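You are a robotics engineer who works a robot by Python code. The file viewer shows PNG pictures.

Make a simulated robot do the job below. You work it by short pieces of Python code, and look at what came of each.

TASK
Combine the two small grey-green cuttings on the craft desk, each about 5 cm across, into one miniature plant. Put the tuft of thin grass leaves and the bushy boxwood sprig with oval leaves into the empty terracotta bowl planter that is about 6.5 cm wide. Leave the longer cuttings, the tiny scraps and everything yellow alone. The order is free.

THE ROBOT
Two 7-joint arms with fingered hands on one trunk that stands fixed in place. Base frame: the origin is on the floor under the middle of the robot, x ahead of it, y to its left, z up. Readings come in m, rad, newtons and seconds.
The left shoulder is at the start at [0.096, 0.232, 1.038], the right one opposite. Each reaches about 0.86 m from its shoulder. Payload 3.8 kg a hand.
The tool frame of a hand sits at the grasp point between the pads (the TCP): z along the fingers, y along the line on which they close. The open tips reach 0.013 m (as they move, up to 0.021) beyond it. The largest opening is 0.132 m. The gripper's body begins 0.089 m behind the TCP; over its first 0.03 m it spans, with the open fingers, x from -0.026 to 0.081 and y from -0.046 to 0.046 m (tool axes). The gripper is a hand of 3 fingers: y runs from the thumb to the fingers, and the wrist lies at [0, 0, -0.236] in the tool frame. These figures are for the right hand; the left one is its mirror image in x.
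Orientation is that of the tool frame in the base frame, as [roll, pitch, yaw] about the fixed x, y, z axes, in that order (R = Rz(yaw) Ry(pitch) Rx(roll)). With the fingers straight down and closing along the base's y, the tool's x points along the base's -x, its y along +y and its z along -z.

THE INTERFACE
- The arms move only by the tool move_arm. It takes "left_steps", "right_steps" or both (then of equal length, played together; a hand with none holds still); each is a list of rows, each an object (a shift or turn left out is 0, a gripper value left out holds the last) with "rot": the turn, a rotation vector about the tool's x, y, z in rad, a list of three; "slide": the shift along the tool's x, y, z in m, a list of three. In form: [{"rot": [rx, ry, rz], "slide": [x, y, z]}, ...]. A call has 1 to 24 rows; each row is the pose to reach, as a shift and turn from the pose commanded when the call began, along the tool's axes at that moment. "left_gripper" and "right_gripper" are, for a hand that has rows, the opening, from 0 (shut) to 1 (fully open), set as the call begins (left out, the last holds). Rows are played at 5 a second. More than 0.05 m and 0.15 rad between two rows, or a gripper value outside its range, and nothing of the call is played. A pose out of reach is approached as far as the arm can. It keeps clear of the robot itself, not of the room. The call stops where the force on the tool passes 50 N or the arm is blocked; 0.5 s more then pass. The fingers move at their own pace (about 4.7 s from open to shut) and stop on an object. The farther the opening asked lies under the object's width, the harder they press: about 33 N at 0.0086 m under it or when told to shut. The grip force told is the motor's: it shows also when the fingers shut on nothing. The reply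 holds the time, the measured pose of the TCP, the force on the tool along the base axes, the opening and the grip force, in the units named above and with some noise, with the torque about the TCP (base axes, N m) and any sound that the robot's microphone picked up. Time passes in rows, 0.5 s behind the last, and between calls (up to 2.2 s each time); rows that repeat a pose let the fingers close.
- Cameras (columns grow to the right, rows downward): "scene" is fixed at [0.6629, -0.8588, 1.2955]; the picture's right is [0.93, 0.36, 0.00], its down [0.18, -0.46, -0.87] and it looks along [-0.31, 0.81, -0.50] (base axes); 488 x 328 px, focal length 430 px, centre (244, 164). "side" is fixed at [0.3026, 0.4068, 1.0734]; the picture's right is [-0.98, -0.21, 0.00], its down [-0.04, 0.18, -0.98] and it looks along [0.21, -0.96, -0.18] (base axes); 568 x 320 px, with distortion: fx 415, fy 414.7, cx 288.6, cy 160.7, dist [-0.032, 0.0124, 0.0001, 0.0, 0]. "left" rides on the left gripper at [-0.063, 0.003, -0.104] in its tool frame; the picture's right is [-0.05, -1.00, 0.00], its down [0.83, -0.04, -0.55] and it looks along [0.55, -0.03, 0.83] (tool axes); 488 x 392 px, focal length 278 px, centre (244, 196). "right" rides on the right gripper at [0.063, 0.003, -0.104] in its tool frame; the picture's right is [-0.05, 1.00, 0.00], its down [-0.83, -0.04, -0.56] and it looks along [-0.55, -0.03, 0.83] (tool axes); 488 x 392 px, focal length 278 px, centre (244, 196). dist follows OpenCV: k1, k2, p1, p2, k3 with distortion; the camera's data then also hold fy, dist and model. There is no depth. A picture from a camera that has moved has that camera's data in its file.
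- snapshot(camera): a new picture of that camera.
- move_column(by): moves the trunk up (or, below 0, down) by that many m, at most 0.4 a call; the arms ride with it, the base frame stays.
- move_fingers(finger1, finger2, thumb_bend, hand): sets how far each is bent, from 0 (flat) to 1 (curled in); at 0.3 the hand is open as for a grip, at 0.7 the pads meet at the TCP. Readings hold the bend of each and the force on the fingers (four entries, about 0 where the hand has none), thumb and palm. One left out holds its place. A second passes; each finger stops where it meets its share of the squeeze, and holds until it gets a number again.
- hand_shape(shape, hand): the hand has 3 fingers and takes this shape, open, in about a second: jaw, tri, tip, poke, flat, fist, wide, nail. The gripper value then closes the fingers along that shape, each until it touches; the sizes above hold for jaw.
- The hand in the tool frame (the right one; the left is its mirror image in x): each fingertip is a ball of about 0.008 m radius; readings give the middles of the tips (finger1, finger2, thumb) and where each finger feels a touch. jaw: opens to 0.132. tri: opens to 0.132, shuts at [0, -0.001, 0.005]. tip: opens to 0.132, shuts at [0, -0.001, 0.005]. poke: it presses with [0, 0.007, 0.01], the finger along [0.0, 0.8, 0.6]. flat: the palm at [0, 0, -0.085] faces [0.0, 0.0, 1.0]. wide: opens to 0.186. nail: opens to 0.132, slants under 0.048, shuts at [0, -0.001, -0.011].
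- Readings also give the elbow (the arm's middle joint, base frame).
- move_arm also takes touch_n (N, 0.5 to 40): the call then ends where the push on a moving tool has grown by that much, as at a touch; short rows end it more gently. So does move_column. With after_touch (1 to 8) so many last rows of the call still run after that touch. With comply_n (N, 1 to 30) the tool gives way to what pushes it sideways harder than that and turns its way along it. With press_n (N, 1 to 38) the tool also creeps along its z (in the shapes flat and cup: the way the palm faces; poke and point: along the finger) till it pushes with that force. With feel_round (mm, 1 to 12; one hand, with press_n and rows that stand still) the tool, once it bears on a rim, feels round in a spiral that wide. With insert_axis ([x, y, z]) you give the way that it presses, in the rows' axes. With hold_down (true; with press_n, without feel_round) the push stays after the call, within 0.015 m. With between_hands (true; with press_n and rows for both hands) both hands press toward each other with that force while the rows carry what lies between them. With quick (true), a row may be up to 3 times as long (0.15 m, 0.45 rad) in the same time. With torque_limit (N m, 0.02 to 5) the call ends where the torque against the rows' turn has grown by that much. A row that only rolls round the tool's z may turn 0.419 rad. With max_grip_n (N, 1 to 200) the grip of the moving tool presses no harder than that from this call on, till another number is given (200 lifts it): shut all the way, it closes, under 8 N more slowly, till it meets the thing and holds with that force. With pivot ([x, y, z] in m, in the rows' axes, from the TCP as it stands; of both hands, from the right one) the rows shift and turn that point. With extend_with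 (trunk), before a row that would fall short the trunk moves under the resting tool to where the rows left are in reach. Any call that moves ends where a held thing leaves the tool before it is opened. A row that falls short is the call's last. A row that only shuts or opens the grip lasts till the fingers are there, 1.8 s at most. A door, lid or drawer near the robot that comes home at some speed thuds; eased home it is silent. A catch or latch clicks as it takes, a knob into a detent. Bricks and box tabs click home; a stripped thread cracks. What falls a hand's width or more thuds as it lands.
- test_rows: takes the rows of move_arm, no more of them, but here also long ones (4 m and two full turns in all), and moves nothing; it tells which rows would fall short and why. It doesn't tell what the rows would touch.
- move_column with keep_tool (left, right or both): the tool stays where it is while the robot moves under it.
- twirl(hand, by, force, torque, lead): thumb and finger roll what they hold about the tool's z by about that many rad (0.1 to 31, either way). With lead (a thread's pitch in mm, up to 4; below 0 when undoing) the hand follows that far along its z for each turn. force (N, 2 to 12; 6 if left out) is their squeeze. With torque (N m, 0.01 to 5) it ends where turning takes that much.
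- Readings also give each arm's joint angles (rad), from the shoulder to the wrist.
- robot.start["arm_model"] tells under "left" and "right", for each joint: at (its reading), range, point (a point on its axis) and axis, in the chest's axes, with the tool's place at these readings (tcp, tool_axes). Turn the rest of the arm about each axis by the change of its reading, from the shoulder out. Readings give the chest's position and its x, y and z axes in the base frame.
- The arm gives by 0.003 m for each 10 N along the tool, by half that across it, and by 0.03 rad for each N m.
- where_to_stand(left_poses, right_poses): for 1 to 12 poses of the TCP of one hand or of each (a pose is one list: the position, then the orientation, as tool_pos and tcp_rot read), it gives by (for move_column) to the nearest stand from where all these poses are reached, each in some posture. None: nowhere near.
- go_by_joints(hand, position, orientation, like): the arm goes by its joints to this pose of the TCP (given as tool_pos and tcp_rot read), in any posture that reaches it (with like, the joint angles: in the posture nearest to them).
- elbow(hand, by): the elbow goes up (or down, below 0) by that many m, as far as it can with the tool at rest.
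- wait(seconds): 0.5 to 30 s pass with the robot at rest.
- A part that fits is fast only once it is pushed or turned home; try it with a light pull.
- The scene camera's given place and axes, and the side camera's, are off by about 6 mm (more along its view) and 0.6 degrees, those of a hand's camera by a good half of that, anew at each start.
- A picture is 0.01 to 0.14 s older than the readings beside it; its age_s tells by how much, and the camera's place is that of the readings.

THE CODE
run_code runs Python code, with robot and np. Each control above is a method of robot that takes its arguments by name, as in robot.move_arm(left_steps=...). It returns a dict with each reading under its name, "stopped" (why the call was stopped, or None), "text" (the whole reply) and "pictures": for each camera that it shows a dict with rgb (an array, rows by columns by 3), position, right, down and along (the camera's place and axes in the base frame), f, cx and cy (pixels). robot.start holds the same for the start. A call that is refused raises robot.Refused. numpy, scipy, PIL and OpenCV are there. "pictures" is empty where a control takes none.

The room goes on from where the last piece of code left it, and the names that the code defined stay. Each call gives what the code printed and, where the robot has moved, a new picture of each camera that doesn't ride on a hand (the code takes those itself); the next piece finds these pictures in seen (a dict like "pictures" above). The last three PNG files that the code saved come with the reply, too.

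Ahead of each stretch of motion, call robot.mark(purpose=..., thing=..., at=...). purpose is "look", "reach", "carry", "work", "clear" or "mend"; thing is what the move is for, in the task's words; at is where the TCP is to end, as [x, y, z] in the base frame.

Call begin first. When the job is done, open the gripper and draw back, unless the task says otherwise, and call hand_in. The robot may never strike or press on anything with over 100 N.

Request:
begin()

```text
The code runs in /workdir/runs/start0.
time_s: 0.0
left_tool_pos: [0.4331, -0.0746, 1.1006]
left_tcp_rot: [-3.141, 0.0, 3.141]
left_force: [0.2, -0.8, -0.1]
left_torque: [-0.01, -0.03, 0.0]
left_width: 0.132
left_finger_force: 0.0
left_shape: jaw
left_bend: [0.3, 0.3, 0.3]
left_finger forces: [0.1, 0.0, 0.1, 0.0, 0.1, 0.0]
left_fingertips: [[-0.0116, 0.0742, 0.0048], [0.0122, 0.0743, 0.005], [-0.0003, -0.0753, 0.0039]]
left_joint angles: [2.602, 0.499, -1.068, 1.206, -1.176, 2.011, -0.126]
left_elbow: [0.3755, 0.1838, 1.2007]
right_tool_pos: [0.3164, -0.4628, 1.0152]
right_tcp_rot: [-3.141, 0.0, -3.141]
right_force: [0.7, 0.1, 0.0]
right_torque: [0.01, -0.05, 0.01]
right_width: 0.1321
right_finger_force: 0.0
right_shape: jaw
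right_bend: [0.3, 0.3, 0.3]
right_finger forces: [0.1, 0.0, 0.0, 0.0, 0.0, 0.1]
right_fingertips: [[0.0114, 0.0735, 0.0048], [-0.0115, 0.0741, 0.0059], [0.0008, -0.0751, 0.0037]]
right_joint angles: [-0.88, 1.663, 1.963, 1.904, -1.136, 2.011, 2.016]
right_elbow: [0.0641, -0.5528, 1.1141]
trunk travel left (down, up): [-0.322, 0.159]
chest position: [0.0515, -0.0004, 1.0214]
chest axes: [[0.8561, -0.0002, -0.5168], [0.0002, 1.0, 0.0], [0.5168, -0.0001, 0.8561]]
at 0 s; pictures: scene, side
```

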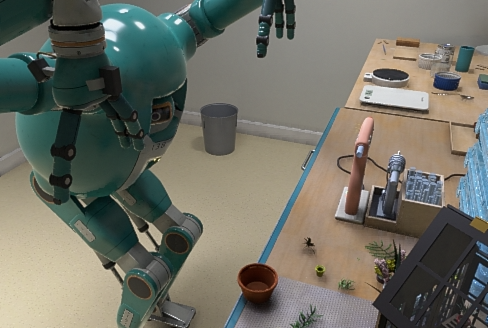

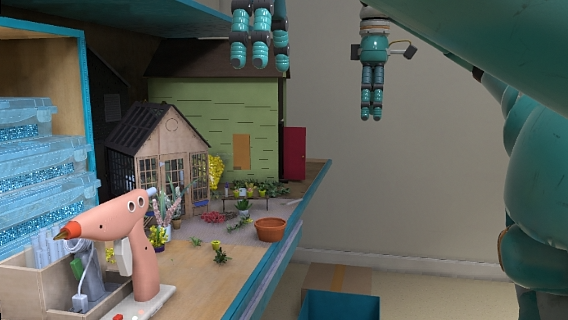

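```python
from PIL import Image
import cv2
print(robot.start.keys())
P={}
for c in ['scene','side','left','right']:
    r=robot.snapshot(camera=c)
    P[c]=r['pictures'][c]
    print(c,{k:v for k,v in P[c].items() if k!='rgb'})
def up(p,name,box=None,s=3):
    im=Image.fromarray(np.array(p['rgb'],dtype=np.uint8))
    if box: im=im.crop(box)
    im=im.resize((int(im.width*s),int(im.height*s)),Image.LANCZOS); im.save(name)
up(P['left'],'l.png',s=2); up(P['right'],'r.png',s=2); up(P['side'],'s.png',(130,130,350,290),5)
```

```text
dict_keys(['stopped', 'text', 'time_s', 'left_tool_pos', 'left_tcp_rot', 'left_force', 'left_torque', 'left_width', 'left_finger_force', 'left_shape', 'left_bend', 'left_finger forces', 'left_fingertips', 'left_joint angles', 'left_elbow', 'right_tool_pos', 'right_tcp_rot', 'right_force', 'right_torque', 'right_width', 'right_finger_force', 'right_shape', 'right_bend', 'right_finger forces', 'right_fingertips', 'right_joint angles', 'right_elbow', 'trunk travel left (down, up)', 'chest position', 'chest axes', 'pictures', 'arm_model'])
scene {'position': array([ 0.6629, -0.8588,  1.2955]), 'right': array([0.9328, 0.3604, 0.    ]), 'down': array([ 0.1785, -0.462 , -0.8687]), 'along': array([-0.3131,  0.8104, -0.4953]), 'f': 430.4, 'cx': 244.0, 'cy': 164.0, 'age_s': 0.022}
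side {'position': array([0.3026, 0.4068, 1.0734]), 'right': array([-0.9775, -0.211 ,  0.    ]), 'down': array([-0.0383,  0.1772, -0.9834]), 'along': array([ 0.2076, -0.9613, -0.1813]), 'f': 415.0, 'cx': 288.6, 'cy': 160.7, 'fy': 414.7, 'dist': array([-0.032 ,  0.0124,  0.0001,  0.    ,  0.    ]), 'model': 'radial', 'age_s': 0.035}
left {'position': array([ 0.4959, -0.0714,  1.2055]), 'right': array([ 5.340e-02, -9.986e-01,  1.000e-04]), 'down': array([-0.8311, -0.0444,  0.5543]), 'along': array([-0.5535, -0.0296, -0.8323]), 'f': 278.2, 'cx': 244.0, 'cy': 196.0, 'age_s': 0.038}
right {'position': array([ 0.2536, -0.4593,  1.1191]), 'right': array([ 5.130e-02,  9.986e-01, -7.000e-04]), 'down': array([ 0.8303, -0.0423,  0.5556]), 'along': array([ 0.5549, -0.029 , -0.8314]), 'f': 278.2, 'cx': 244.0, 'cy': 196.0, 'age_s': 0.046}
at 0 s; pictures: l.png, r.png, s.png
```

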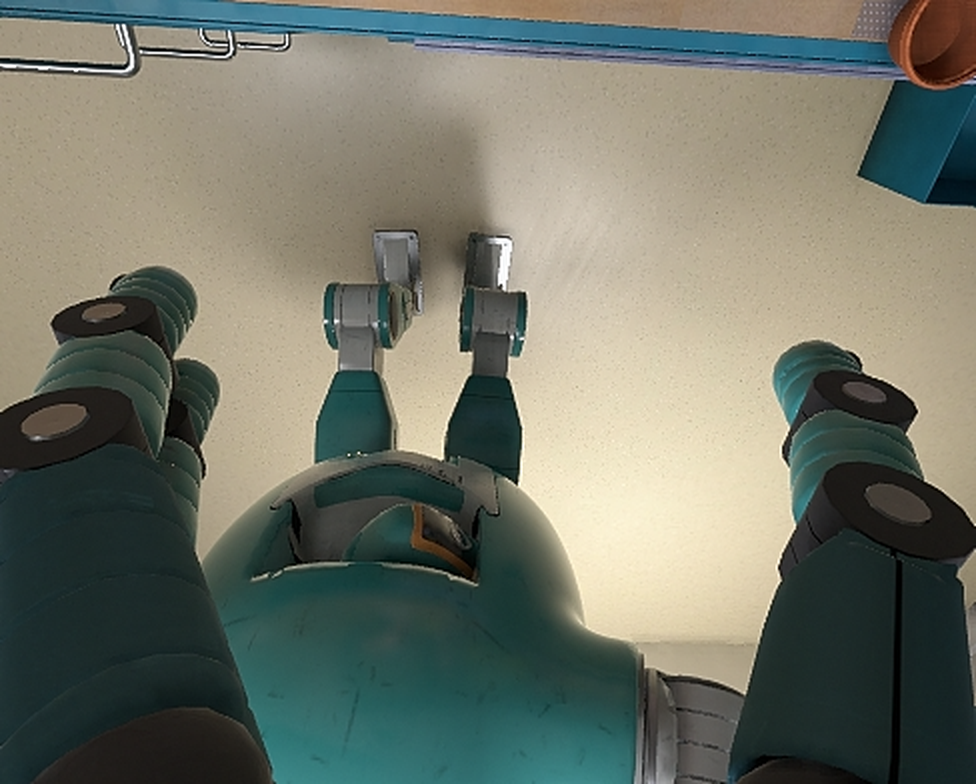

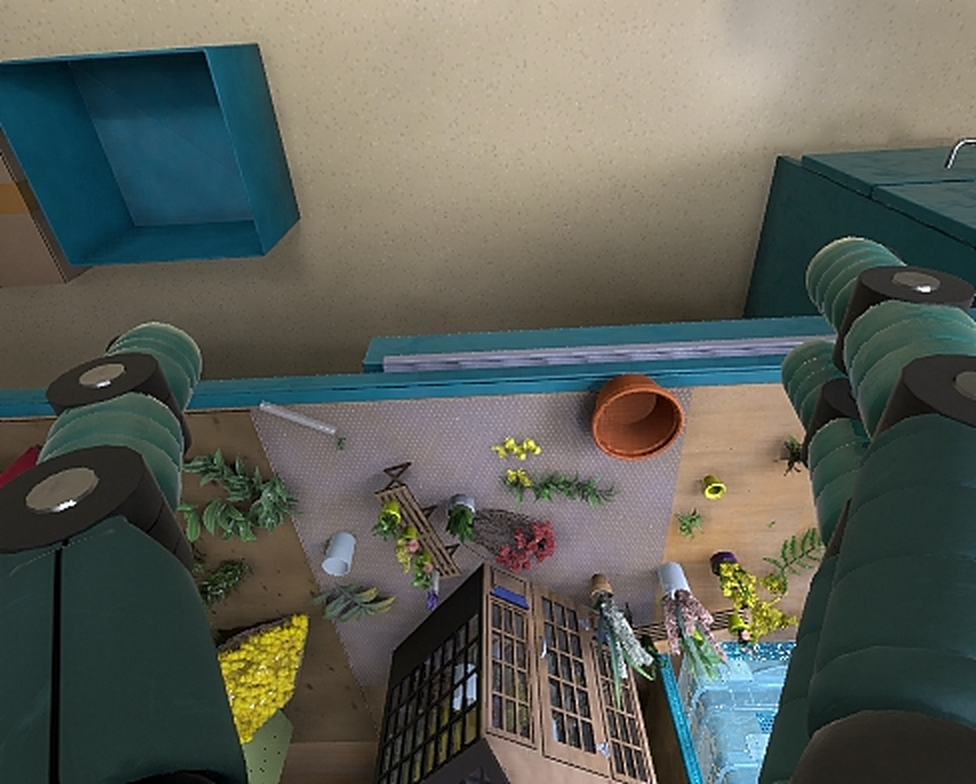

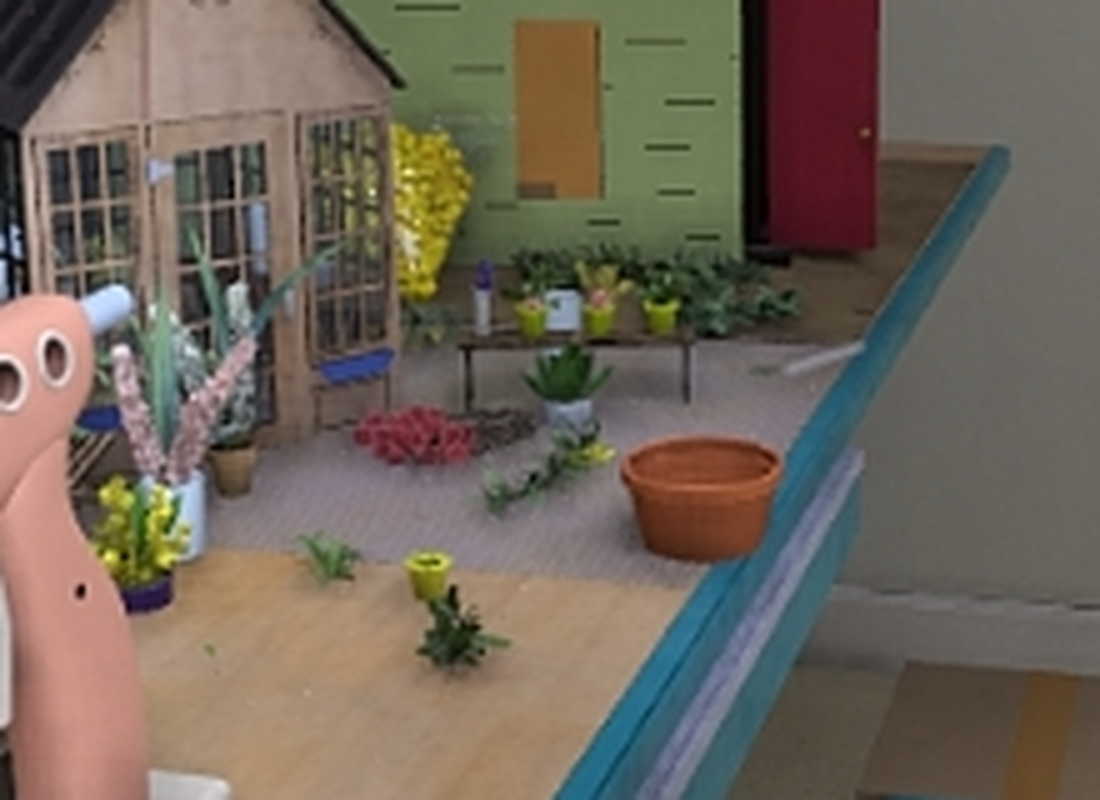

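```python
up(P['right'],'r1.png',(70,190,230,340),7); up(P['right'],'r2.png',(230,180,430,340),6); up(P['scene'],'s.png',(220,200,440,328),5)
def ray(p,u,v):
    if 'dist' in p:
        K=np.array([[p['f'],0,p['cx']],[0,p['fy'],p['cy']],[0,0,1]])
        x,y=cv2.undistortPoints(np.array([[[u,v]]],float),K,np.array(p['dist']))[0,0]
    else:
        x=(u-p['cx'])/p['f']; y=(v-p['cy'])/p['f']
    d=np.array(p['along'])+x*np.array(p['right'])+y*np.array(p['down'])
    return np.array(p['position']),d/np.linalg.norm(d)
def tri(*obs):
    A=np.zeros((3,3));b=np.zeros(3);R=[]
    for p,u,v in obs:
        o,d=ray(p,u,v);M=np.eye(3)-np.outer(d,d);A+=M;b+=M@o;R.append((o,M))
    x=np.linalg.solve(A,b)
    return x.round(4),[round(float(np.linalg.norm(M@(x-o))),4) for o,M in R]
def onz(p,u,v,z):
    o,d=ray(p,u,v); return (o+d*(z-o[2])/d[2]).round(4)
def proj(p,X):
    d=np.array(X)-p['position']; z=d@p['along']
    x=d@p['right']/z;y=d@p['down']/z
    if 'dist' in p:
        r2=x*x+y*y;k=1+p['dist'][0]*r2+p['dist'][1]*r2*r2;x*=k;y*=k
    return np.array([p['cx']+p['f']*x,p['cy']+p['f']*y])
print('bowl rim',tri((P['right'],319,208.5),(P['side'],130+703/5,130+464/5),(P['scene'],258,277)))
print('yellow pot',tri((P['right'],357,245),(P['side'],130+429/5,130+560/5),(P['scene'],320,269)))
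print('small green',tri((P['right'],345,261),(P['side'],130+330/5,130+562/5),(P['scene'],346,285)))
print('dark',tri((P['right'],397,227),(P['side'],130+455/5,130+640/5),(P['scene'],309,243)))
```

```text
bowl rim (array([ 0.5012, -0.3669,  0.7947]), [0.005, 0.0069, 0.0055])
yellow pot (array([ 0.5896, -0.2915,  0.7768]), [0.004, 0.0056, 0.0074])
small green (array([ 0.6363, -0.3023,  0.7676]), [0.0046, 0.0049, 0.0077])
dark (array([ 0.5556, -0.2314,  0.7745]), [0.0024, 0.0053, 0.0061])
at 0 s; pictures: r1.png, r2.png, s.png
```

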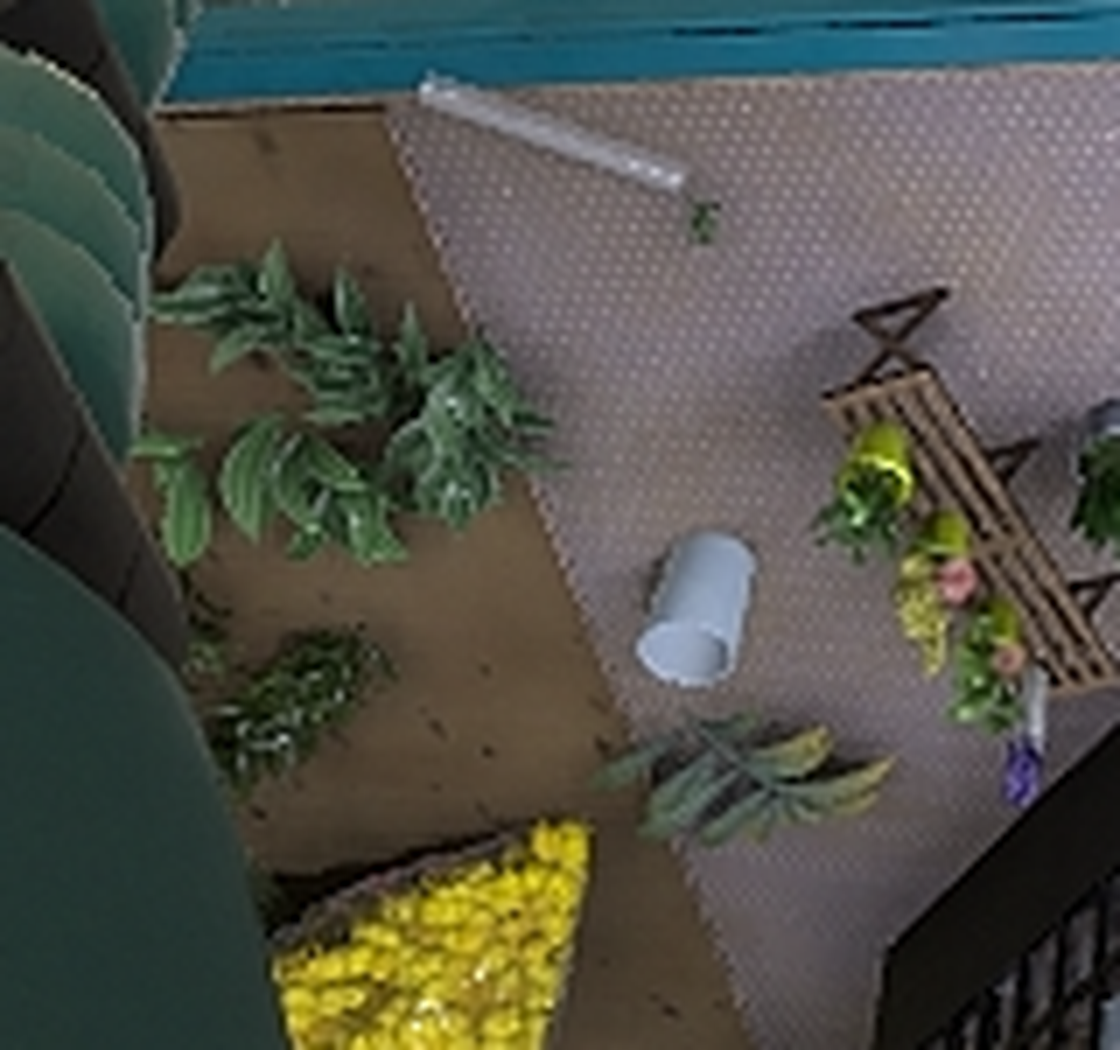

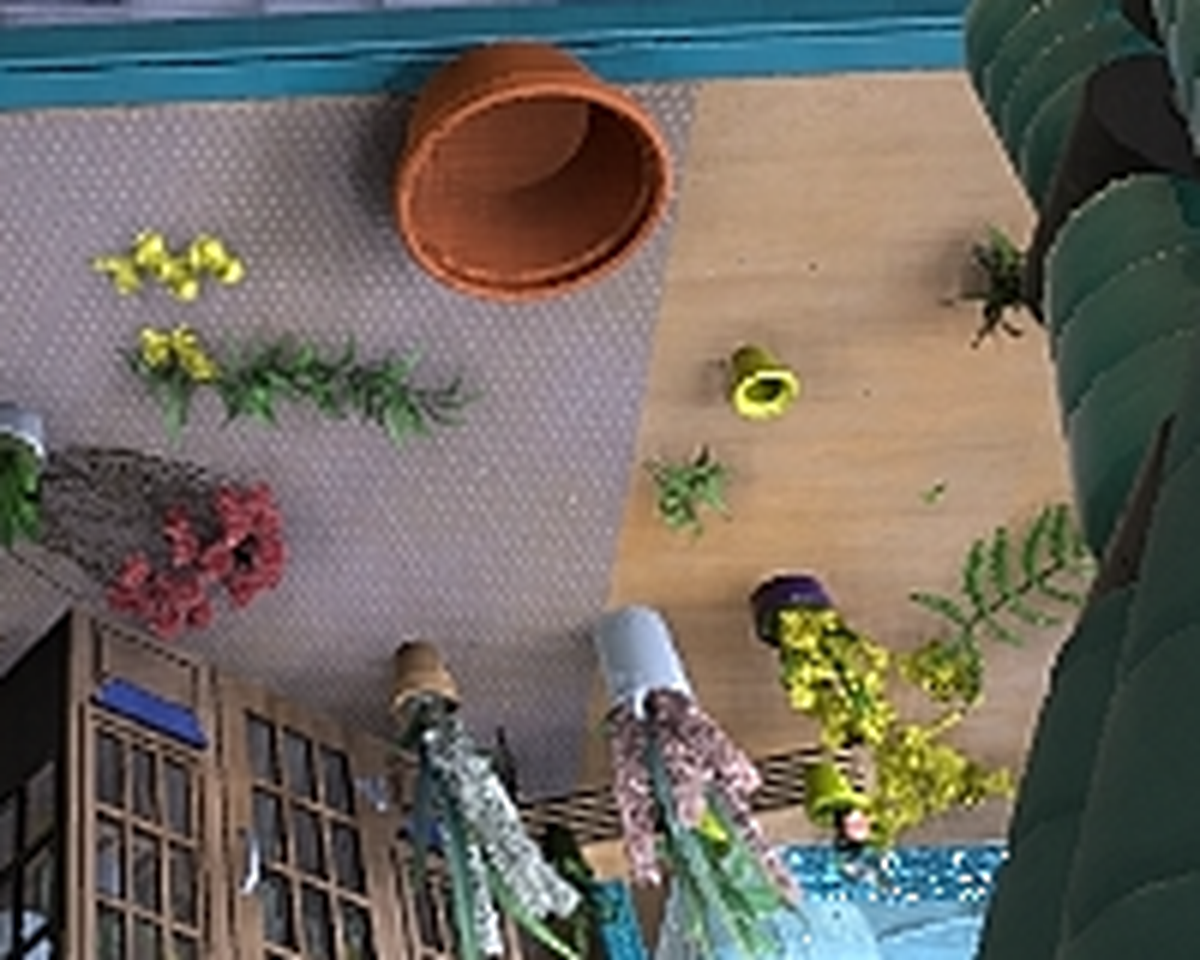

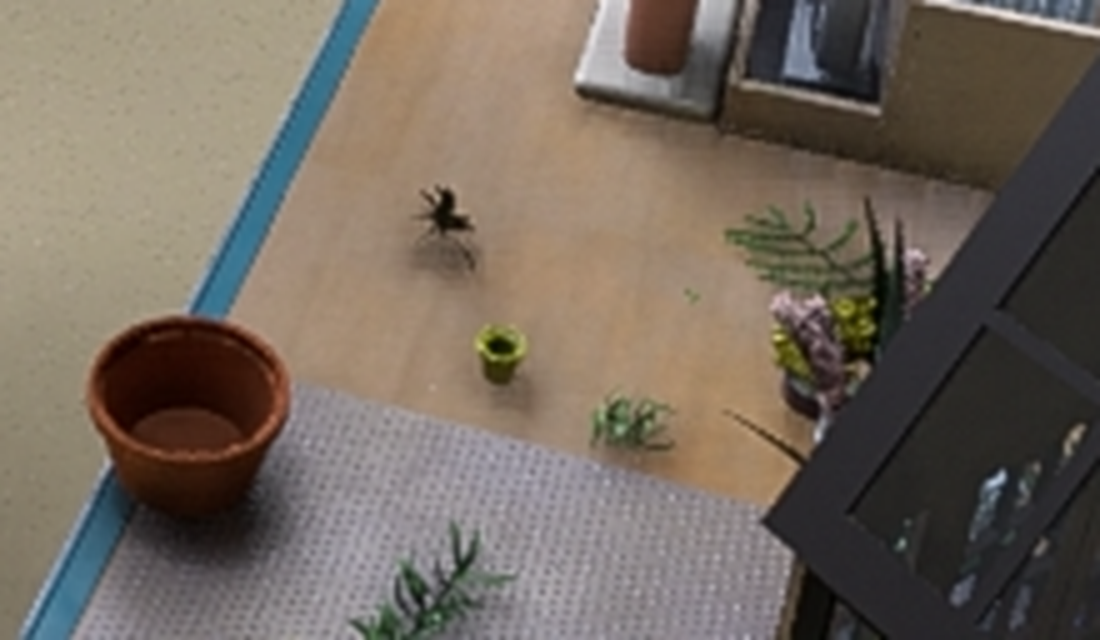

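```python
def avg(c,n=8):
    ims=[];
    for i in range(n):
        p=robot.snapshot(camera=c)['pictures'][c]; ims.append(np.array(p['rgb'],float))
    p=dict(p); p['rgb']=np.mean(ims,0).round().astype(np.uint8); return p
A={c:avg(c) for c in ['right','side','scene']}
pr=P['right']
def c1(u,v): return onz(pr,70+u/7,190+v/7,0.77)
for n,(u,v) in dict(long_a=(150,305),long_b=(410,400),bush_l=(385,460),bush_r=(560,440),bush_t=(480,340),bush_b=(460,530),broad_l=(220,480),broad_r=(405,550),leaf=(170,500),dark_a=(390,650),dark_b=(220,770),sage_l=(595,780),sage_r=(895,765),cup=(715,560),yel=(570,830)).items(): print(n,c1(u,v))
def c2(u,v): return onz(pr,230+u/6,180+v/6,0.77)
for n,(u,v) in dict(ros_a=(125,360),ros_b=(480,400),sg_l=(645,480),sg_r=(735,480),sg_t=(700,445),sg_b=(690,535),dk_t=(995,230),dk_b=(980,345)).items(): print(n,c2(u,v))
def gam(p,g=0.7):
    q=dict(p); q['rgb']=(255*(np.array(p['rgb'])/255.)**g).astype(np.uint8); return q
up(gam(A['right']),'r1.png',(80,210,170,320),10); up(gam(A['side']),'s.png',(200,160,310,215),11); up(A['side'],'s2.png',None,2)
```

```text
long_a [ 0.5486 -0.7282  0.77  ]
long_b [ 0.5822 -0.6753  0.77  ]
bush_l [ 0.6024 -0.6875  0.77  ]
bush_r [ 0.5977 -0.6418  0.77  ]
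bush_t [ 0.5636 -0.653   0.77  ]
bush_b [ 0.6285 -0.6754  0.77  ]
broad_l [ 0.6073 -0.7314  0.77  ]
broad_r [ 0.6352 -0.6918  0.77  ]
leaf [ 0.6138 -0.7466  0.77  ]
dark_a [ 0.6742 -0.7071  0.77  ]
dark_b [ 0.7235 -0.771   0.77  ]
sage_l [ 0.7335 -0.6643  0.77  ]
sage_r [ 0.731  -0.5768  0.77  ]
cup [ 0.6431 -0.6116  0.77  ]
yel [ 0.7567 -0.6772  0.77  ]
ros_a [ 0.5764 -0.4645  0.77  ]
ros_b [ 0.5969 -0.3636  0.77  ]
sg_l [ 0.6321 -0.312   0.77  ]
sg_r [ 0.6335 -0.2853  0.77  ]
sg_t [ 0.6183 -0.298   0.77  ]
sg_b [ 0.6569 -0.2951  0.77  ]
dk_t [ 0.5417 -0.232   0.77  ]
dk_b [ 0.5828 -0.2259  0.77  ]
at 0 s; pictures: r1.png, s.png, s2.png
```

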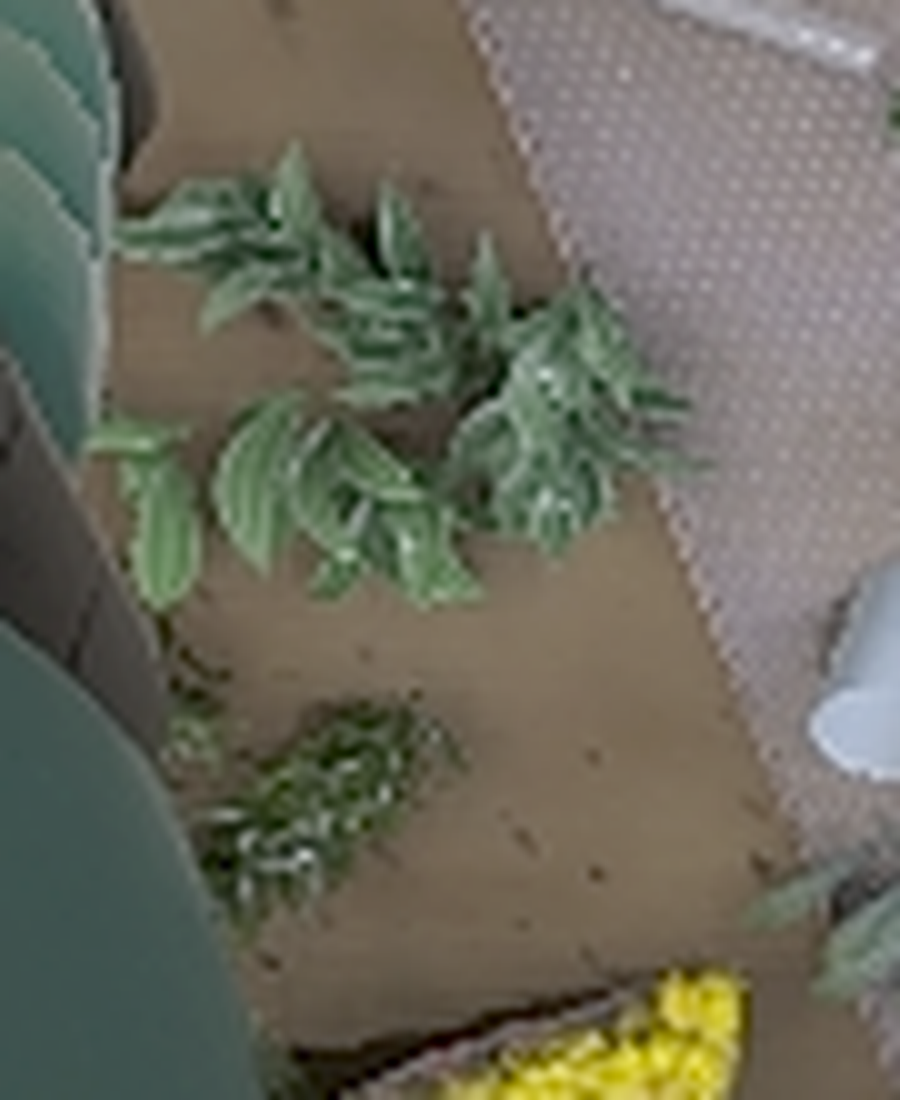

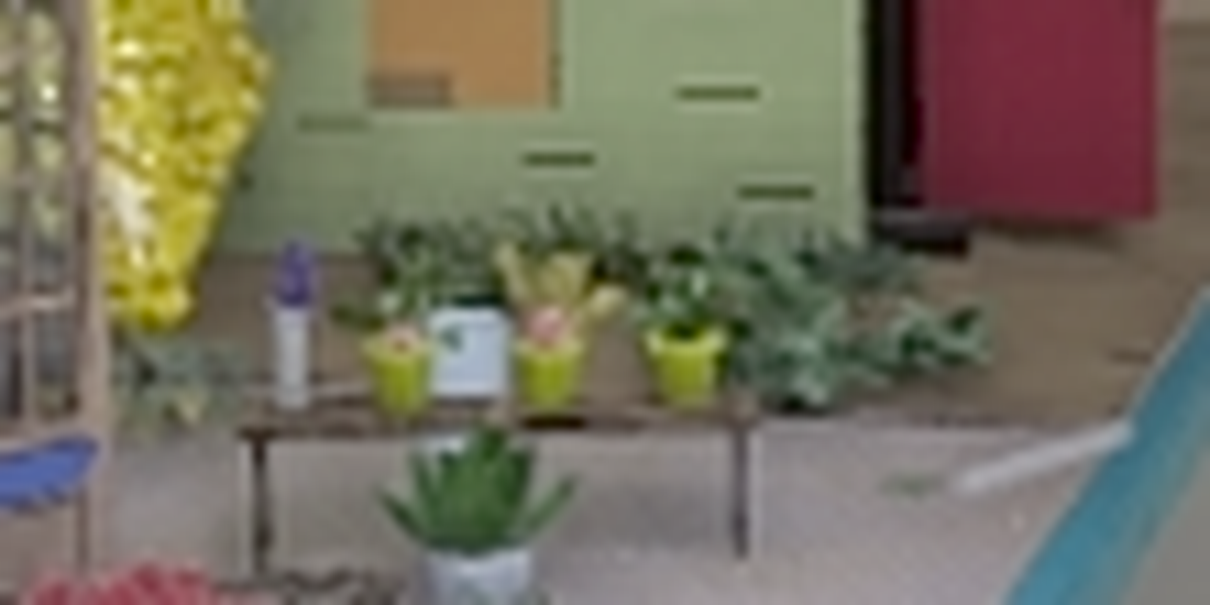

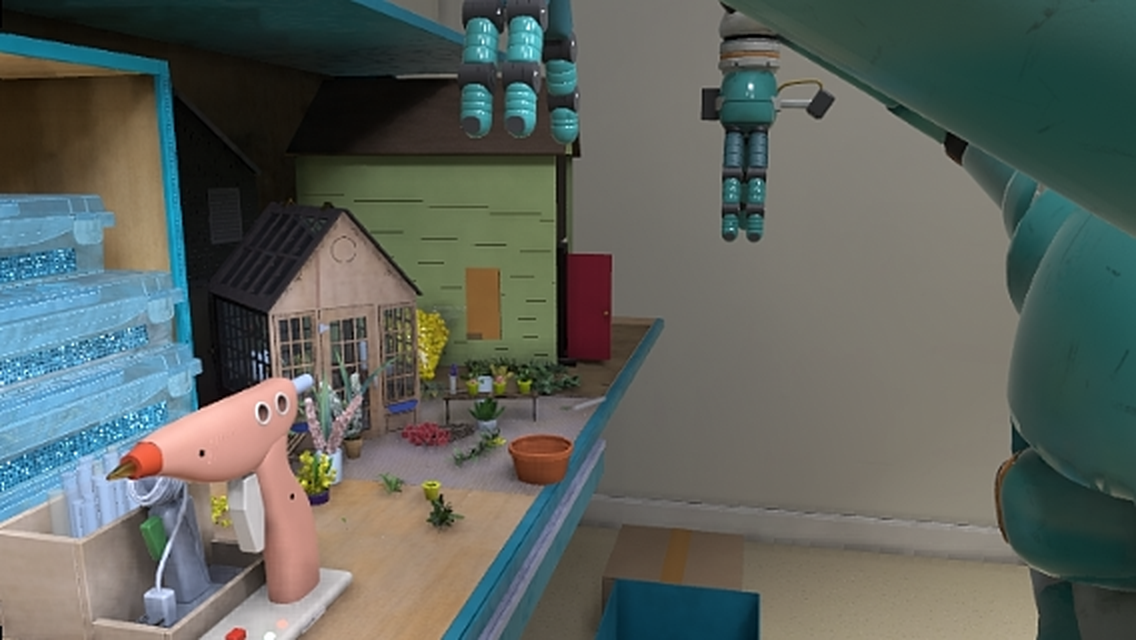

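```python
from scipy.spatial.transform import Rotation as Rot
ps=P['side']
for n,(u,v) in dict(house_corner=(279,182),door_end=(305,179.5),house_back=(222,183),desk_far=(329,160),gh_corner=(209,214),bench_leg=(267,210),bench_leg2=(223.5,211)).items(): print(n,onz(ps,u,v,0.76))
for (u,v) in [(185,0),(230,20)]:
    o,d=ray(ps,u,v)
    print([ (o+d*(x-o[0])/d[0]).round(3) for x in (0.6,0.7,0.8)])
print(robot.start['arm_model']['right'])
def Rof(rpy): return Rot.from_euler('xyz',rpy).as_matrix()
cur_p=np.array(robot.start['right_tool_pos']); cur_R=Rof(robot.start['right_tcp_rot'])
def row(p,R): return {'rot':Rot.from_matrix(cur_R.T@R).as_rotvec().tolist(),'slide':(cur_R.T@(np.array(p)-cur_p)).tolist()}
R0=Rof([np.pi,0,np.pi])
print(robot.test_rows(right_steps=[row([0.5,-0.66,0.9],R0),row([0.59,-0.67,0.77],R0),row([0.62,-0.72,0.77],R0)])['text'])
for p in ([0.5,-0.66,0.9],[0.59,-0.67,0.77],[0.62,-0.72,0.77],[0.6,-0.8,0.77]):
    print(p,robot.where_to_stand(right_poses=[p+[np.pi,0,np.pi]])['text'])
```

```text
house_corner [ 0.6112 -0.8739  0.76  ]
door_end [ 0.5346 -0.9274  0.76  ]
house_back [ 0.7877 -0.8213  0.76  ]
desk_far [ 0.4988 -1.3067  0.76  ]
gh_corner [ 0.7001 -0.5072  0.76  ]
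bench_leg [ 0.5694 -0.5696  0.76  ]
bench_leg2 [ 0.6741 -0.5381  0.76  ]
[array([ 0.6  , -0.214,  1.202]), array([ 0.7  , -0.423,  1.245]), array([ 0.8  , -0.632,  1.288])]
[array([ 0.6  , -0.414,  1.201]), array([ 0.7  , -0.69 ,  1.243]), array([ 0.8  , -0.966,  1.286])]
{'at': [-0.88052, 1.66278, 1.96419, 1.90398, -1.13551, 2.00992, 2.01533], 'range': [[-1.15192, 2.96706], [-0.40143, 2.56563], [-2.56563, 2.56563], [0.03491, 2.51327], [-2.86234, 2.86234], [-2.00713, 2.00713], [-3.00197, 3.00197]], 'point': [[0.02, -0.1739, 0.0], [0.0043, -0.2407, 0.0071], [-0.0111, -0.3349, 0.0229], [-0.0336, -0.5524, 0.0861], [0.012, -0.5418, 0.1741], [0.1091, -0.463, 0.3332], [0.1375, -0.463, 0.2861]], 'axis': [[0.0, -0.9553, 0.2955], [-0.6368, 0.2278, 0.7366], [-0.1592, -0.9736, 0.1636], [-0.8774, 0.2155, 0.4288], [0.4798, 0.3895, 0.7862], [-0.3678, 0.9028, -0.2228], [0.5169, -0.0007, -0.856]], 'slides': [False, False, False, False, False, False, False], 'tcp': [0.2313, -0.4631, 0.1309], 'tool_axes': [[-0.856, 0.0, -0.5169], [0.0004, 1.0, -0.0006], [0.5169, -0.0007, -0.856]]}
right hand would fall short: row 2, 3 (row 2: the arm is stretched; short by 0.139 m and 0.0 rad; no clear posture reaches the last pose from here; with extend_with the robot looks for a place from which the rows are in reach)
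right fingertips at the last pose, as now bent (base frame): [[0.609, -0.646, 0.765], [0.633, -0.646, 0.765], [0.621, -0.795, 0.766]]
[0.5, -0.66, 0.9] by: None
[0.59, -0.67, 0.77] by: None
[0.62, -0.72, 0.77] by: None
[0.6, -0.8, 0.77] by: None
at 0 s; pictures: scene, side
```

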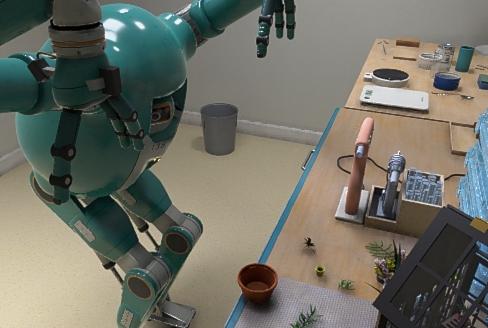

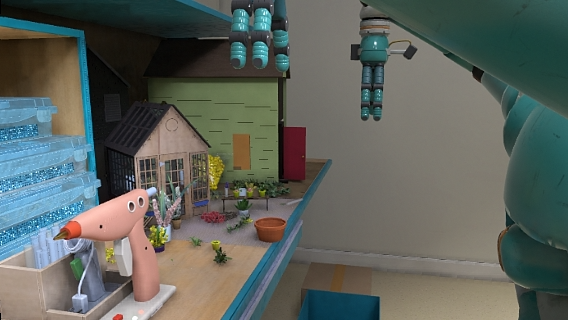

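```python
pc=P['scene']
print('glue stick end',tri((ps,155,191),(pc,360,152)))
print('glue base',onz(pc,335,217,0.765),onz(pc,363,222,0.765))
print('purple',tri((pr,230+790/6,180+600/6),(ps,130+145/5,130+600/5)))
print('white pot base',tri((pr,230+635/6,180+630/6),(ps,130+178/5,130+550/5)))
print('pink tip',tri((pr,230+790/6,180+895/6),(ps,130+250/5,130+340/5)),tri((pc,220+780/5,200+300/5),(ps,130+250/5,130+340/5)))
print('leaf tip',tri((pc,220+725/5,200+410/5),(ps,130+338/5,130+245/5)))
print(robot.test_rows(right_steps=[row([0.53,-0.26,0.87],R0),row([0.556,-0.23,0.77],R0),row([0.5,-0.367,0.85],R0),row([0.636,-0.30,0.85],R0),row([0.636,-0.30,0.77],R0)])['text'])
up(gam(A['side']),'s.png',(180,225,245,275),16); up(gam(A['scene']),'s2.png',(295,230,365,295),14)
```

```text
glue stick end (array([ 0.6119, -0.1213,  0.9201]), [0.003, 0.003])
glue base [ 0.5802 -0.128   0.765 ] [ 0.6359 -0.1243  0.765 ]
purple (array([ 0.6939, -0.2571,  0.7672]), [0.0012, 0.0012])
white pot base (array([ 0.7058, -0.3046,  0.7678]), [0.0014, 0.0014])
pink tip (array([ 0.6713, -0.2977,  0.8669]), [0.0083, 0.0083]) (array([ 0.6759, -0.3253,  0.8497]), [0.0054, 0.0054])
leaf tip (array([ 0.6686, -0.3997,  0.8715]), [0.0077, 0.0077])
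right hand would fall short: row 2, 4, 5 (row 2: joint 2 at its end (1 is at the shoulder); short by 0.031 m and 0.0 rad; another posture of the arm reaches the last pose; with extend_with the robot looks for a place from which the rows are in reach)
right fingertips at the last pose, as now bent (base frame): [[0.625, -0.226, 0.765], [0.649, -0.226, 0.765], [0.637, -0.375, 0.766]]
at 0 s; pictures: scene, side, s.png, s2.png
```

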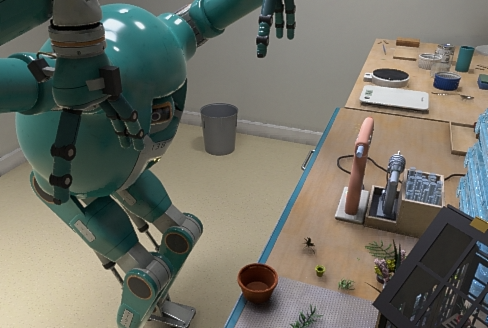

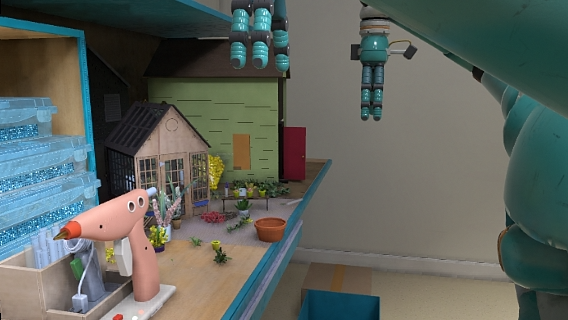

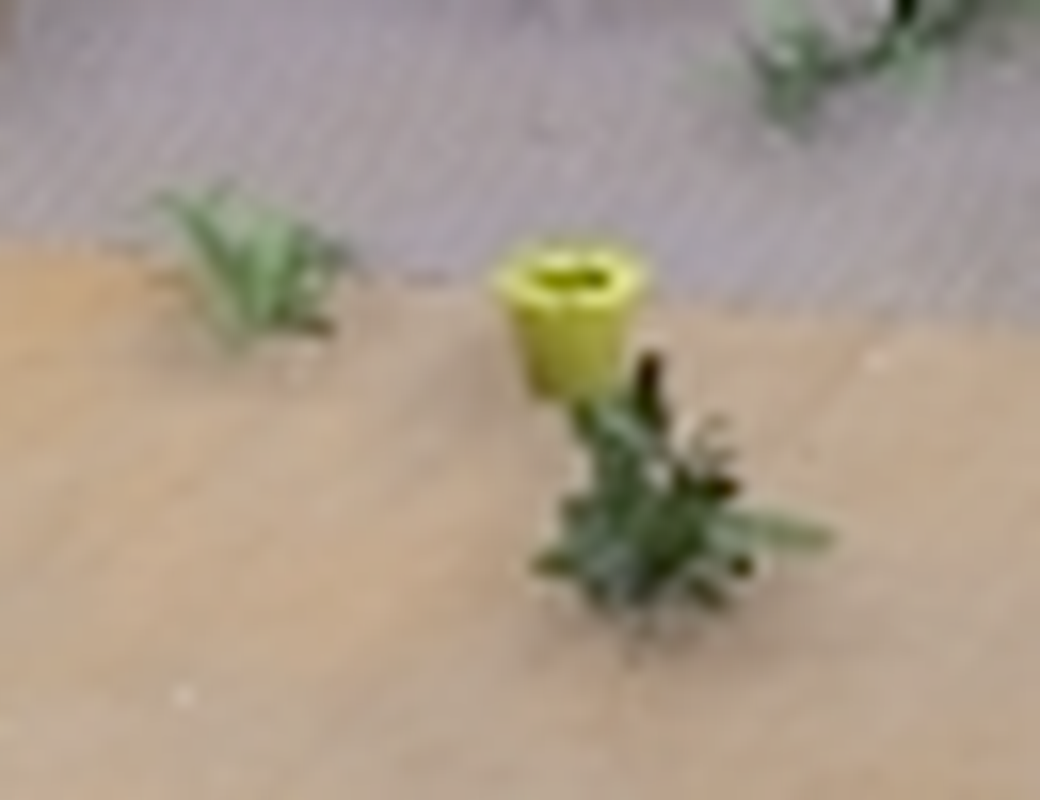

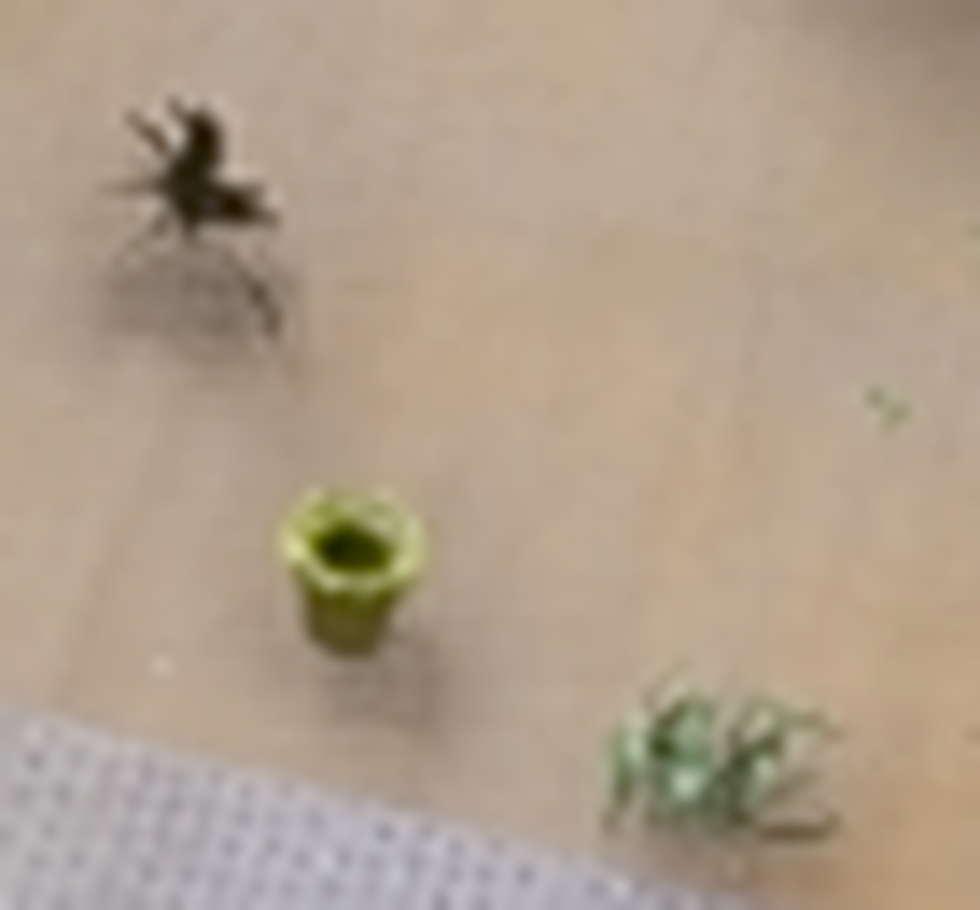

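```python
def RT(yaw=0,tilt=0,tdir=0):
    # fingers down, turned by yaw (deg) about z, fingers leaning by tilt (deg) toward the heading tdir
    ax=np.array([np.sin(np.radians(tdir)),-np.cos(np.radians(tdir)),0])
    return Rot.from_rotvec(ax*np.radians(tilt)).as_matrix()@Rot.from_euler('z',yaw,degrees=True).as_matrix()@R0
print(RT(0,20,0)[:,2])
def rpy(R): return Rot.from_matrix(R).as_euler('xyz').tolist()
pts=[[0.53,-0.26,0.87],[0.556,-0.23,0.77],[0.55,-0.24,0.84],[0.5,-0.367,0.85],[0.5,-0.367,0.79],[0.5,-0.367,0.85],[0.625,-0.30,0.84],[0.636,-0.30,0.77]]
for yaw in (-30,0,30,60,90):
    for tilt in (0,10,20):
        R=RT(yaw,tilt)
        t=robot.test_rows(right_steps=[row(p,R) for p in pts])['text'].split('\n')[0]
        w=robot.where_to_stand(right_poses=[p+rpy(R) for p in pts])['text']
        print(yaw,tilt,w,t[:170])
```

```text
[ 3.42020143e-01  1.22464680e-16 -9.39692621e-01]
-30 0 by: -0.1 right hand would fall short: row 2, 3, 7, 8 (row 2: joint 2 at its end (1 is at the shoulder); short by 0.031 m and 0.0 rad; another posture of the arm reaches the last p
-30 10 by: -0.1 right hand would fall short: row 8 (row 8: joint 2 at its end (1 is at the shoulder); short by 0.043 m and 0.0 rad; another posture of the arm reaches the last pose; with
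-30 20 by: 0.0 right hand would fall short: row 2, 3 (row 2: joint 2, 7 at its end (1 is at the shoulder); short by 0.096 m and 0.0 rad; another posture of the arm reaches the last pose
0 0 by: -0.1 right hand would fall short: row 2, 3, 7, 8 (row 2: joint 2 at its end (1 is at the shoulder); short by 0.031 m and 0.0 rad; another posture of the arm reaches the last p
0 10 by: -0.1 right hand would fall short: row 8 (row 8: joint 2 at its end (1 is at the shoulder); short by 0.043 m and 0.0 rad; another posture of the arm reaches the last pose; with
0 20 by: 0.0 every row is in reach
30 0 by: -0.1 right hand would fall short: row 2, 3, 7, 8 (row 2: joint 2 at its end (1 is at the shoulder); short by 0.031 m and 0.0 rad; another posture of the arm reaches the last p
30 10 by: -0.1 right hand would fall short: row 8 (row 8: joint 2 at its end (1 is at the shoulder); short by 0.043 m and 0.0 rad; another posture of the arm reaches the last pose; with
30 20 by: 0.0 every row is in reach
60 0 by: -0.1 right hand would fall short: row 2, 3, 7, 8 (row 2: joint 2 at its end (1 is at the shoulder); short by 0.031 m and 0.0 rad; another posture of the arm reaches the last p
60 10 by: -0.1 right hand would fall short: row 8 (row 8: joint 2 at its end (1 is at the shoulder); short by 0.046 m and 0.0 rad; another posture of the arm reaches the last pose; with
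60 20 by: 0.0 every row is in reach
90 0 by: -0.1 right hand would fall short: row 2, 3, 7, 8 (row 2: joint 2 at its end (1 is at the shoulder); short by 0.03 m and 0.0 rad; another posture of the arm reaches the last po
90 10 by: -0.1 right hand would fall short: row 8 (row 8: joint 2 at its end (1 is at the shoulder); short by 0.046 m and 0.0 rad; another posture of the arm reaches the last pose; with
90 20 by: 0.0 every row is in reach
at 0 s; pictures: scene, side
```

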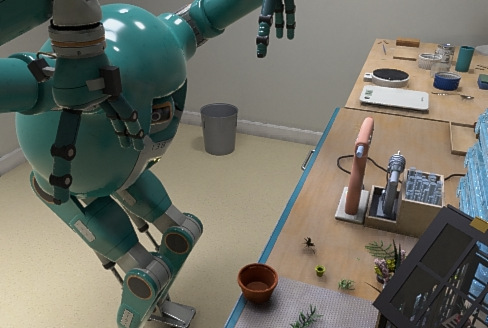

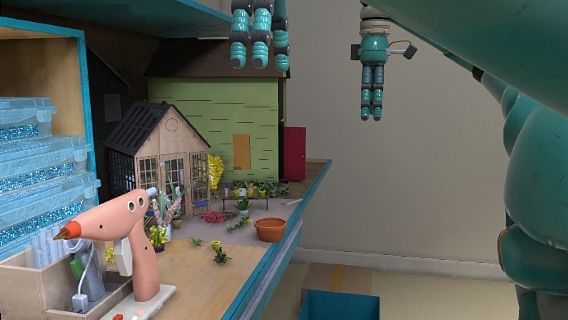

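```python
robot.mark(purpose="reach",thing="bushy boxwood sprig",at=[0.316,-0.463,0.915])
r=robot.move_column(by=-0.1)
print(r['text'])
cur_p=np.array(r['right_tool_pos']); cur_R=Rof(r['right_tcp_rot'])
V1=avg('right',4)
up(gam(V1,0.8),'r.png',None,2.5)
for yaw in (0,30):
    for tilt in (0,5,10):
        print(yaw,tilt,robot.test_rows(right_steps=[row(p,RT(yaw,tilt)) for p in pts])['text'].split('\n')[0])
```

```text
time_s: 2.3
left_tool_pos: [0.4323, -0.0751, 1.0015]
left_tcp_rot: [-3.141, 0.001, 3.141]
left_force: [0.0, -0.2, -0.8]
left_torque: [-0.01, 0.0, 0.0]
left_width: 0.132
left_finger_force: 0.1
left_shape: jaw
left_bend: [0.3, 0.3, 0.3]
left_finger forces: [0.0, 0.0, 0.1, 0.0, 0.0, 0.1]
left_fingertips: [[-0.0116, 0.0742, 0.0048], [0.0122, 0.0743, 0.005], [-0.0003, -0.0753, 0.0039]]
left_joint angles: [2.679, 0.52, -1.052, 1.295, -1.169, 2.011, -0.044]
left_elbow: [0.3916, 0.1869, 1.0991]
right_tool_pos: [0.3162, -0.4634, 0.9148]
right_tcp_rot: [-3.14, 0.0, -3.141]
right_force: [-0.6, 0.0, 0.7]
right_torque: [0.02, -0.04, -0.03]
right_width: 0.1321
right_finger_force: 0.1
right_shape: jaw
right_bend: [0.3, 0.3, 0.3]
right_finger forces: [0.1, 0.1, 0.0, 0.0, 0.1, 0.0]
right_fingertips: [[0.0114, 0.0735, 0.0048], [-0.0115, 0.0741, 0.0059], [0.0008, -0.0751, 0.0037]]
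right_joint angles: [-0.817, 1.585, 2.007, 1.965, -1.119, 2.011, 2.023]
right_elbow: [0.0678, -0.5526, 1.0137]
trunk travel left (down, up): [-0.222, 0.259]
chest position: [0.0701, -0.0003, 0.9301]
chest axes: [[0.8005, 0.0, -0.5993], [0.0, 1.0, 0.0], [0.5993, 0.0, 0.8005]]
0 0 right hand would fall short: row 7, 8 (row 7: joint 2 at its end (1 is at the shoulder); short by 0.015 m and 0.0 rad; another posture of the arm reaches the last pose; with extend_with the robot looks for a place from which the rows are in reach)
0 5 every row is in reach
0 10 every row is in reach
30 0 right hand would fall short: row 7, 8 (row 7: joint 2 at its end (1 is at the shoulder); short by 0.015 m and 0.0 rad; another posture of the arm reaches the last pose; with extend_with the robot looks for a place from which the rows are in reach)
30 5 every row is in reach
30 10 every row is in reach
at 2 s; pictures: scene, side, r.png
```

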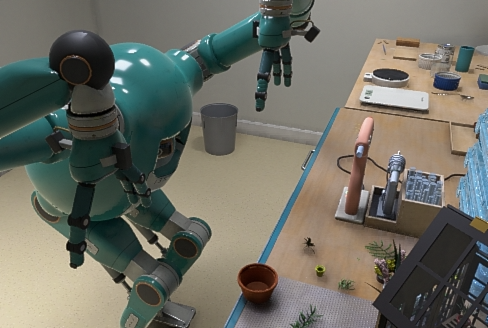

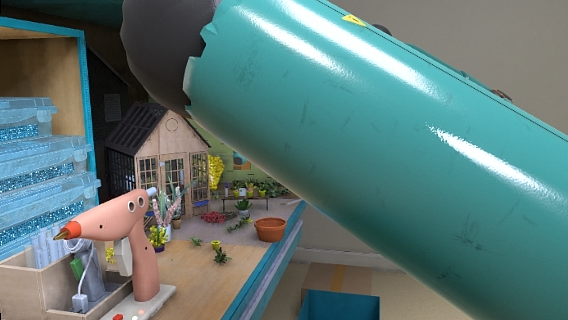

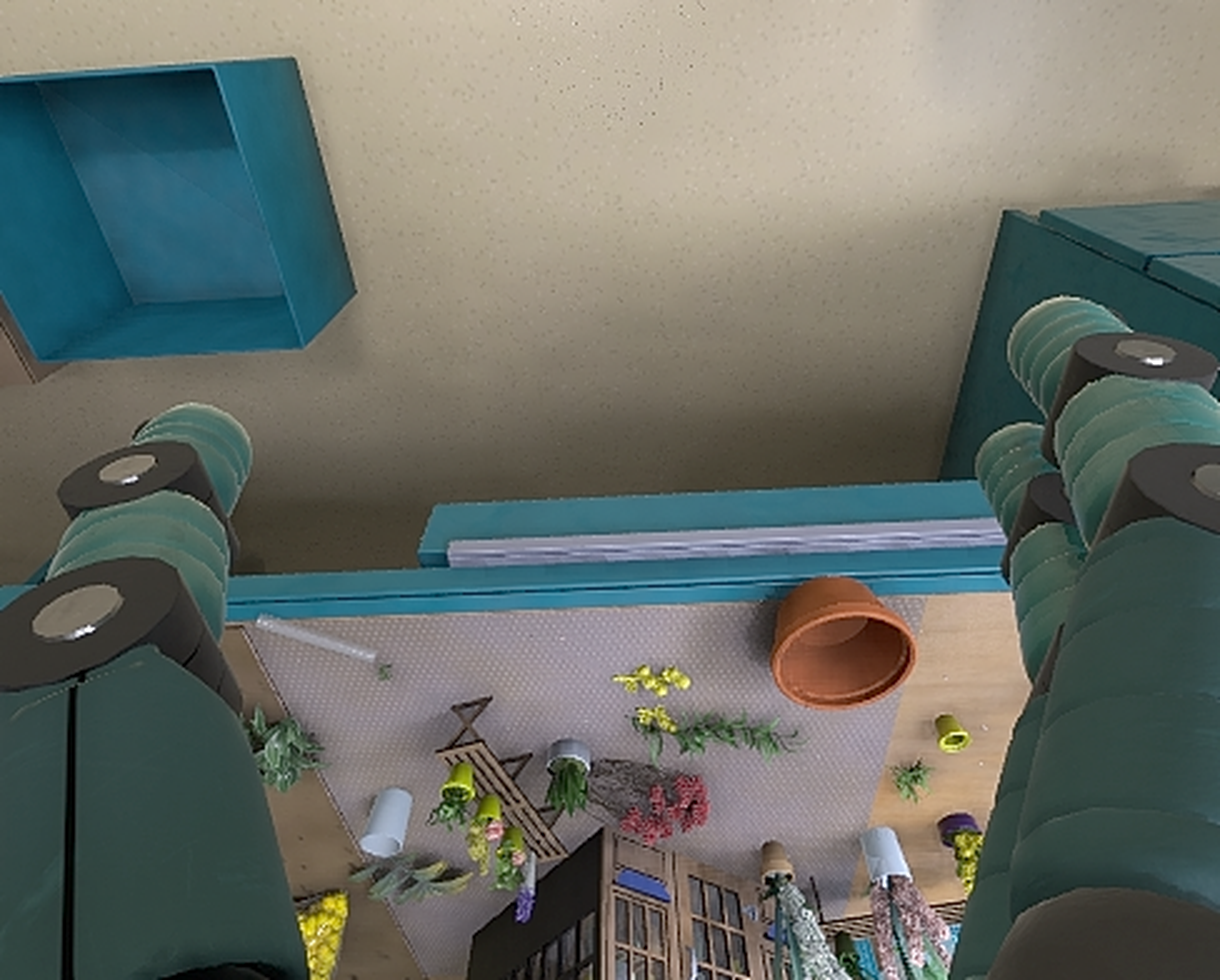

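```python
from scipy.spatial.transform import Slerp
from scipy.interpolate import CubicSpline
def brief(r):
    print('stopped',r['stopped'])
    for k in ['time_s','right_tool_pos','right_tcp_rot','right_force','right_width','right_finger_force','right_finger forces','right_fingertips','right_joint angles','right_elbow']: print(' ',k,r[k])
    for l in r['text'].split('\n'):
        if not l.startswith(('left_','right_','time_s','chest','trunk')) or 'touch' in l: print('  >',l)
def bez(ctrl,n=200):
    t=np.linspace(0,1,n)[:,None]; pts=[np.tile(np.array(c,float),(n,1)) for c in ctrl]
    while len(pts)>1: pts=[(1-t)*a+t*b for a,b in zip(pts[:-1],pts[1:])]
    return pts[0]
def plan(ctrl,R=None,n=None,step=0.03,hold=0):
    R=cur_R if R is None else R
    c=bez([cur_p]+list(ctrl)); s=np.r_[0,np.cumsum(np.linalg.norm(np.diff(c,axis=0),axis=1))]
    ang=Rot.from_matrix(cur_R.T@R).magnitude()
    if n is None: n=int(min(24-hold,max(2,np.ceil(s[-1]/step),np.ceil(ang/0.09))))
    sl=Slerp([0,1],Rot.from_matrix([cur_R,R])); rows=[]
    for i in range(1,n+1):
        t=i/n; e=min(1,0.4*t+0.6*(3*t*t-2*t**3))
        p=[np.interp(e*s[-1],s,c[:,k]) for k in range(3)]
        rows.append(row(p,sl(e).as_matrix()))
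    return rows+[rows[-1]]*hold,R
def go(ctrl,R=None,n=None,step=0.03,hold=0,grip=None,**kw):
    global cur_p,cur_R
    rows,R=plan(ctrl,R,n,step,hold)
    t=robot.test_rows(right_steps=rows)['text']
    if 'every row is in reach' not in t: print('NOT MOVED',t); return None
    if grip is not None: kw['right_gripper']=grip
    r=robot.move_arm(right_steps=rows,**kw)
    if r['stopped'] or np.linalg.norm(np.array(r['right_tool_pos'])-ctrl[-1])>0.004:
        cur_p=np.array(r['right_tool_pos']); cur_R=Rof(r['right_tcp_rot'])
    else: cur_p=np.array(ctrl[-1],float); cur_R=R
    brief(r); return r
robot.mark(purpose="reach",thing="bushy boxwood sprig",at=[0.545,-0.255,0.835])
r=go([[0.50,-0.30,0.89],[0.545,-0.255,0.835]],RT(0,8),step=0.025,grip=0.52)
V2=avg('right',4)
up(gam(V2,0.8),'r.png',None,2.5)
```

```text
stopped None
  time_s 5.4
  right_tool_pos [0.5466, -0.2541, 0.8357]
  right_tcp_rot [3.141, 0.139, 3.138]
  right_force [0.0, 0.6, 0.1]
  right_width 0.0677
  right_finger_force 0.0
  right_finger forces [0.0, 0.1, 0.0, 0.0, 0.1, 0.0]
  right_fingertips [[0.0121, 0.0419, 0.0049], [-0.0121, 0.0417, 0.0049], [-0.0001, -0.043, 0.0036]]
  right_joint angles [-0.749, 2.374, 1.712, 1.677, -1.372, 1.6, 2.419]
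  right_elbow [0.2994, -0.4578, 1.0242]
  > right joints allow a turn about the tool's z of: [0.524, -5.411]
at 5 s; pictures: scene, side, r.png
```

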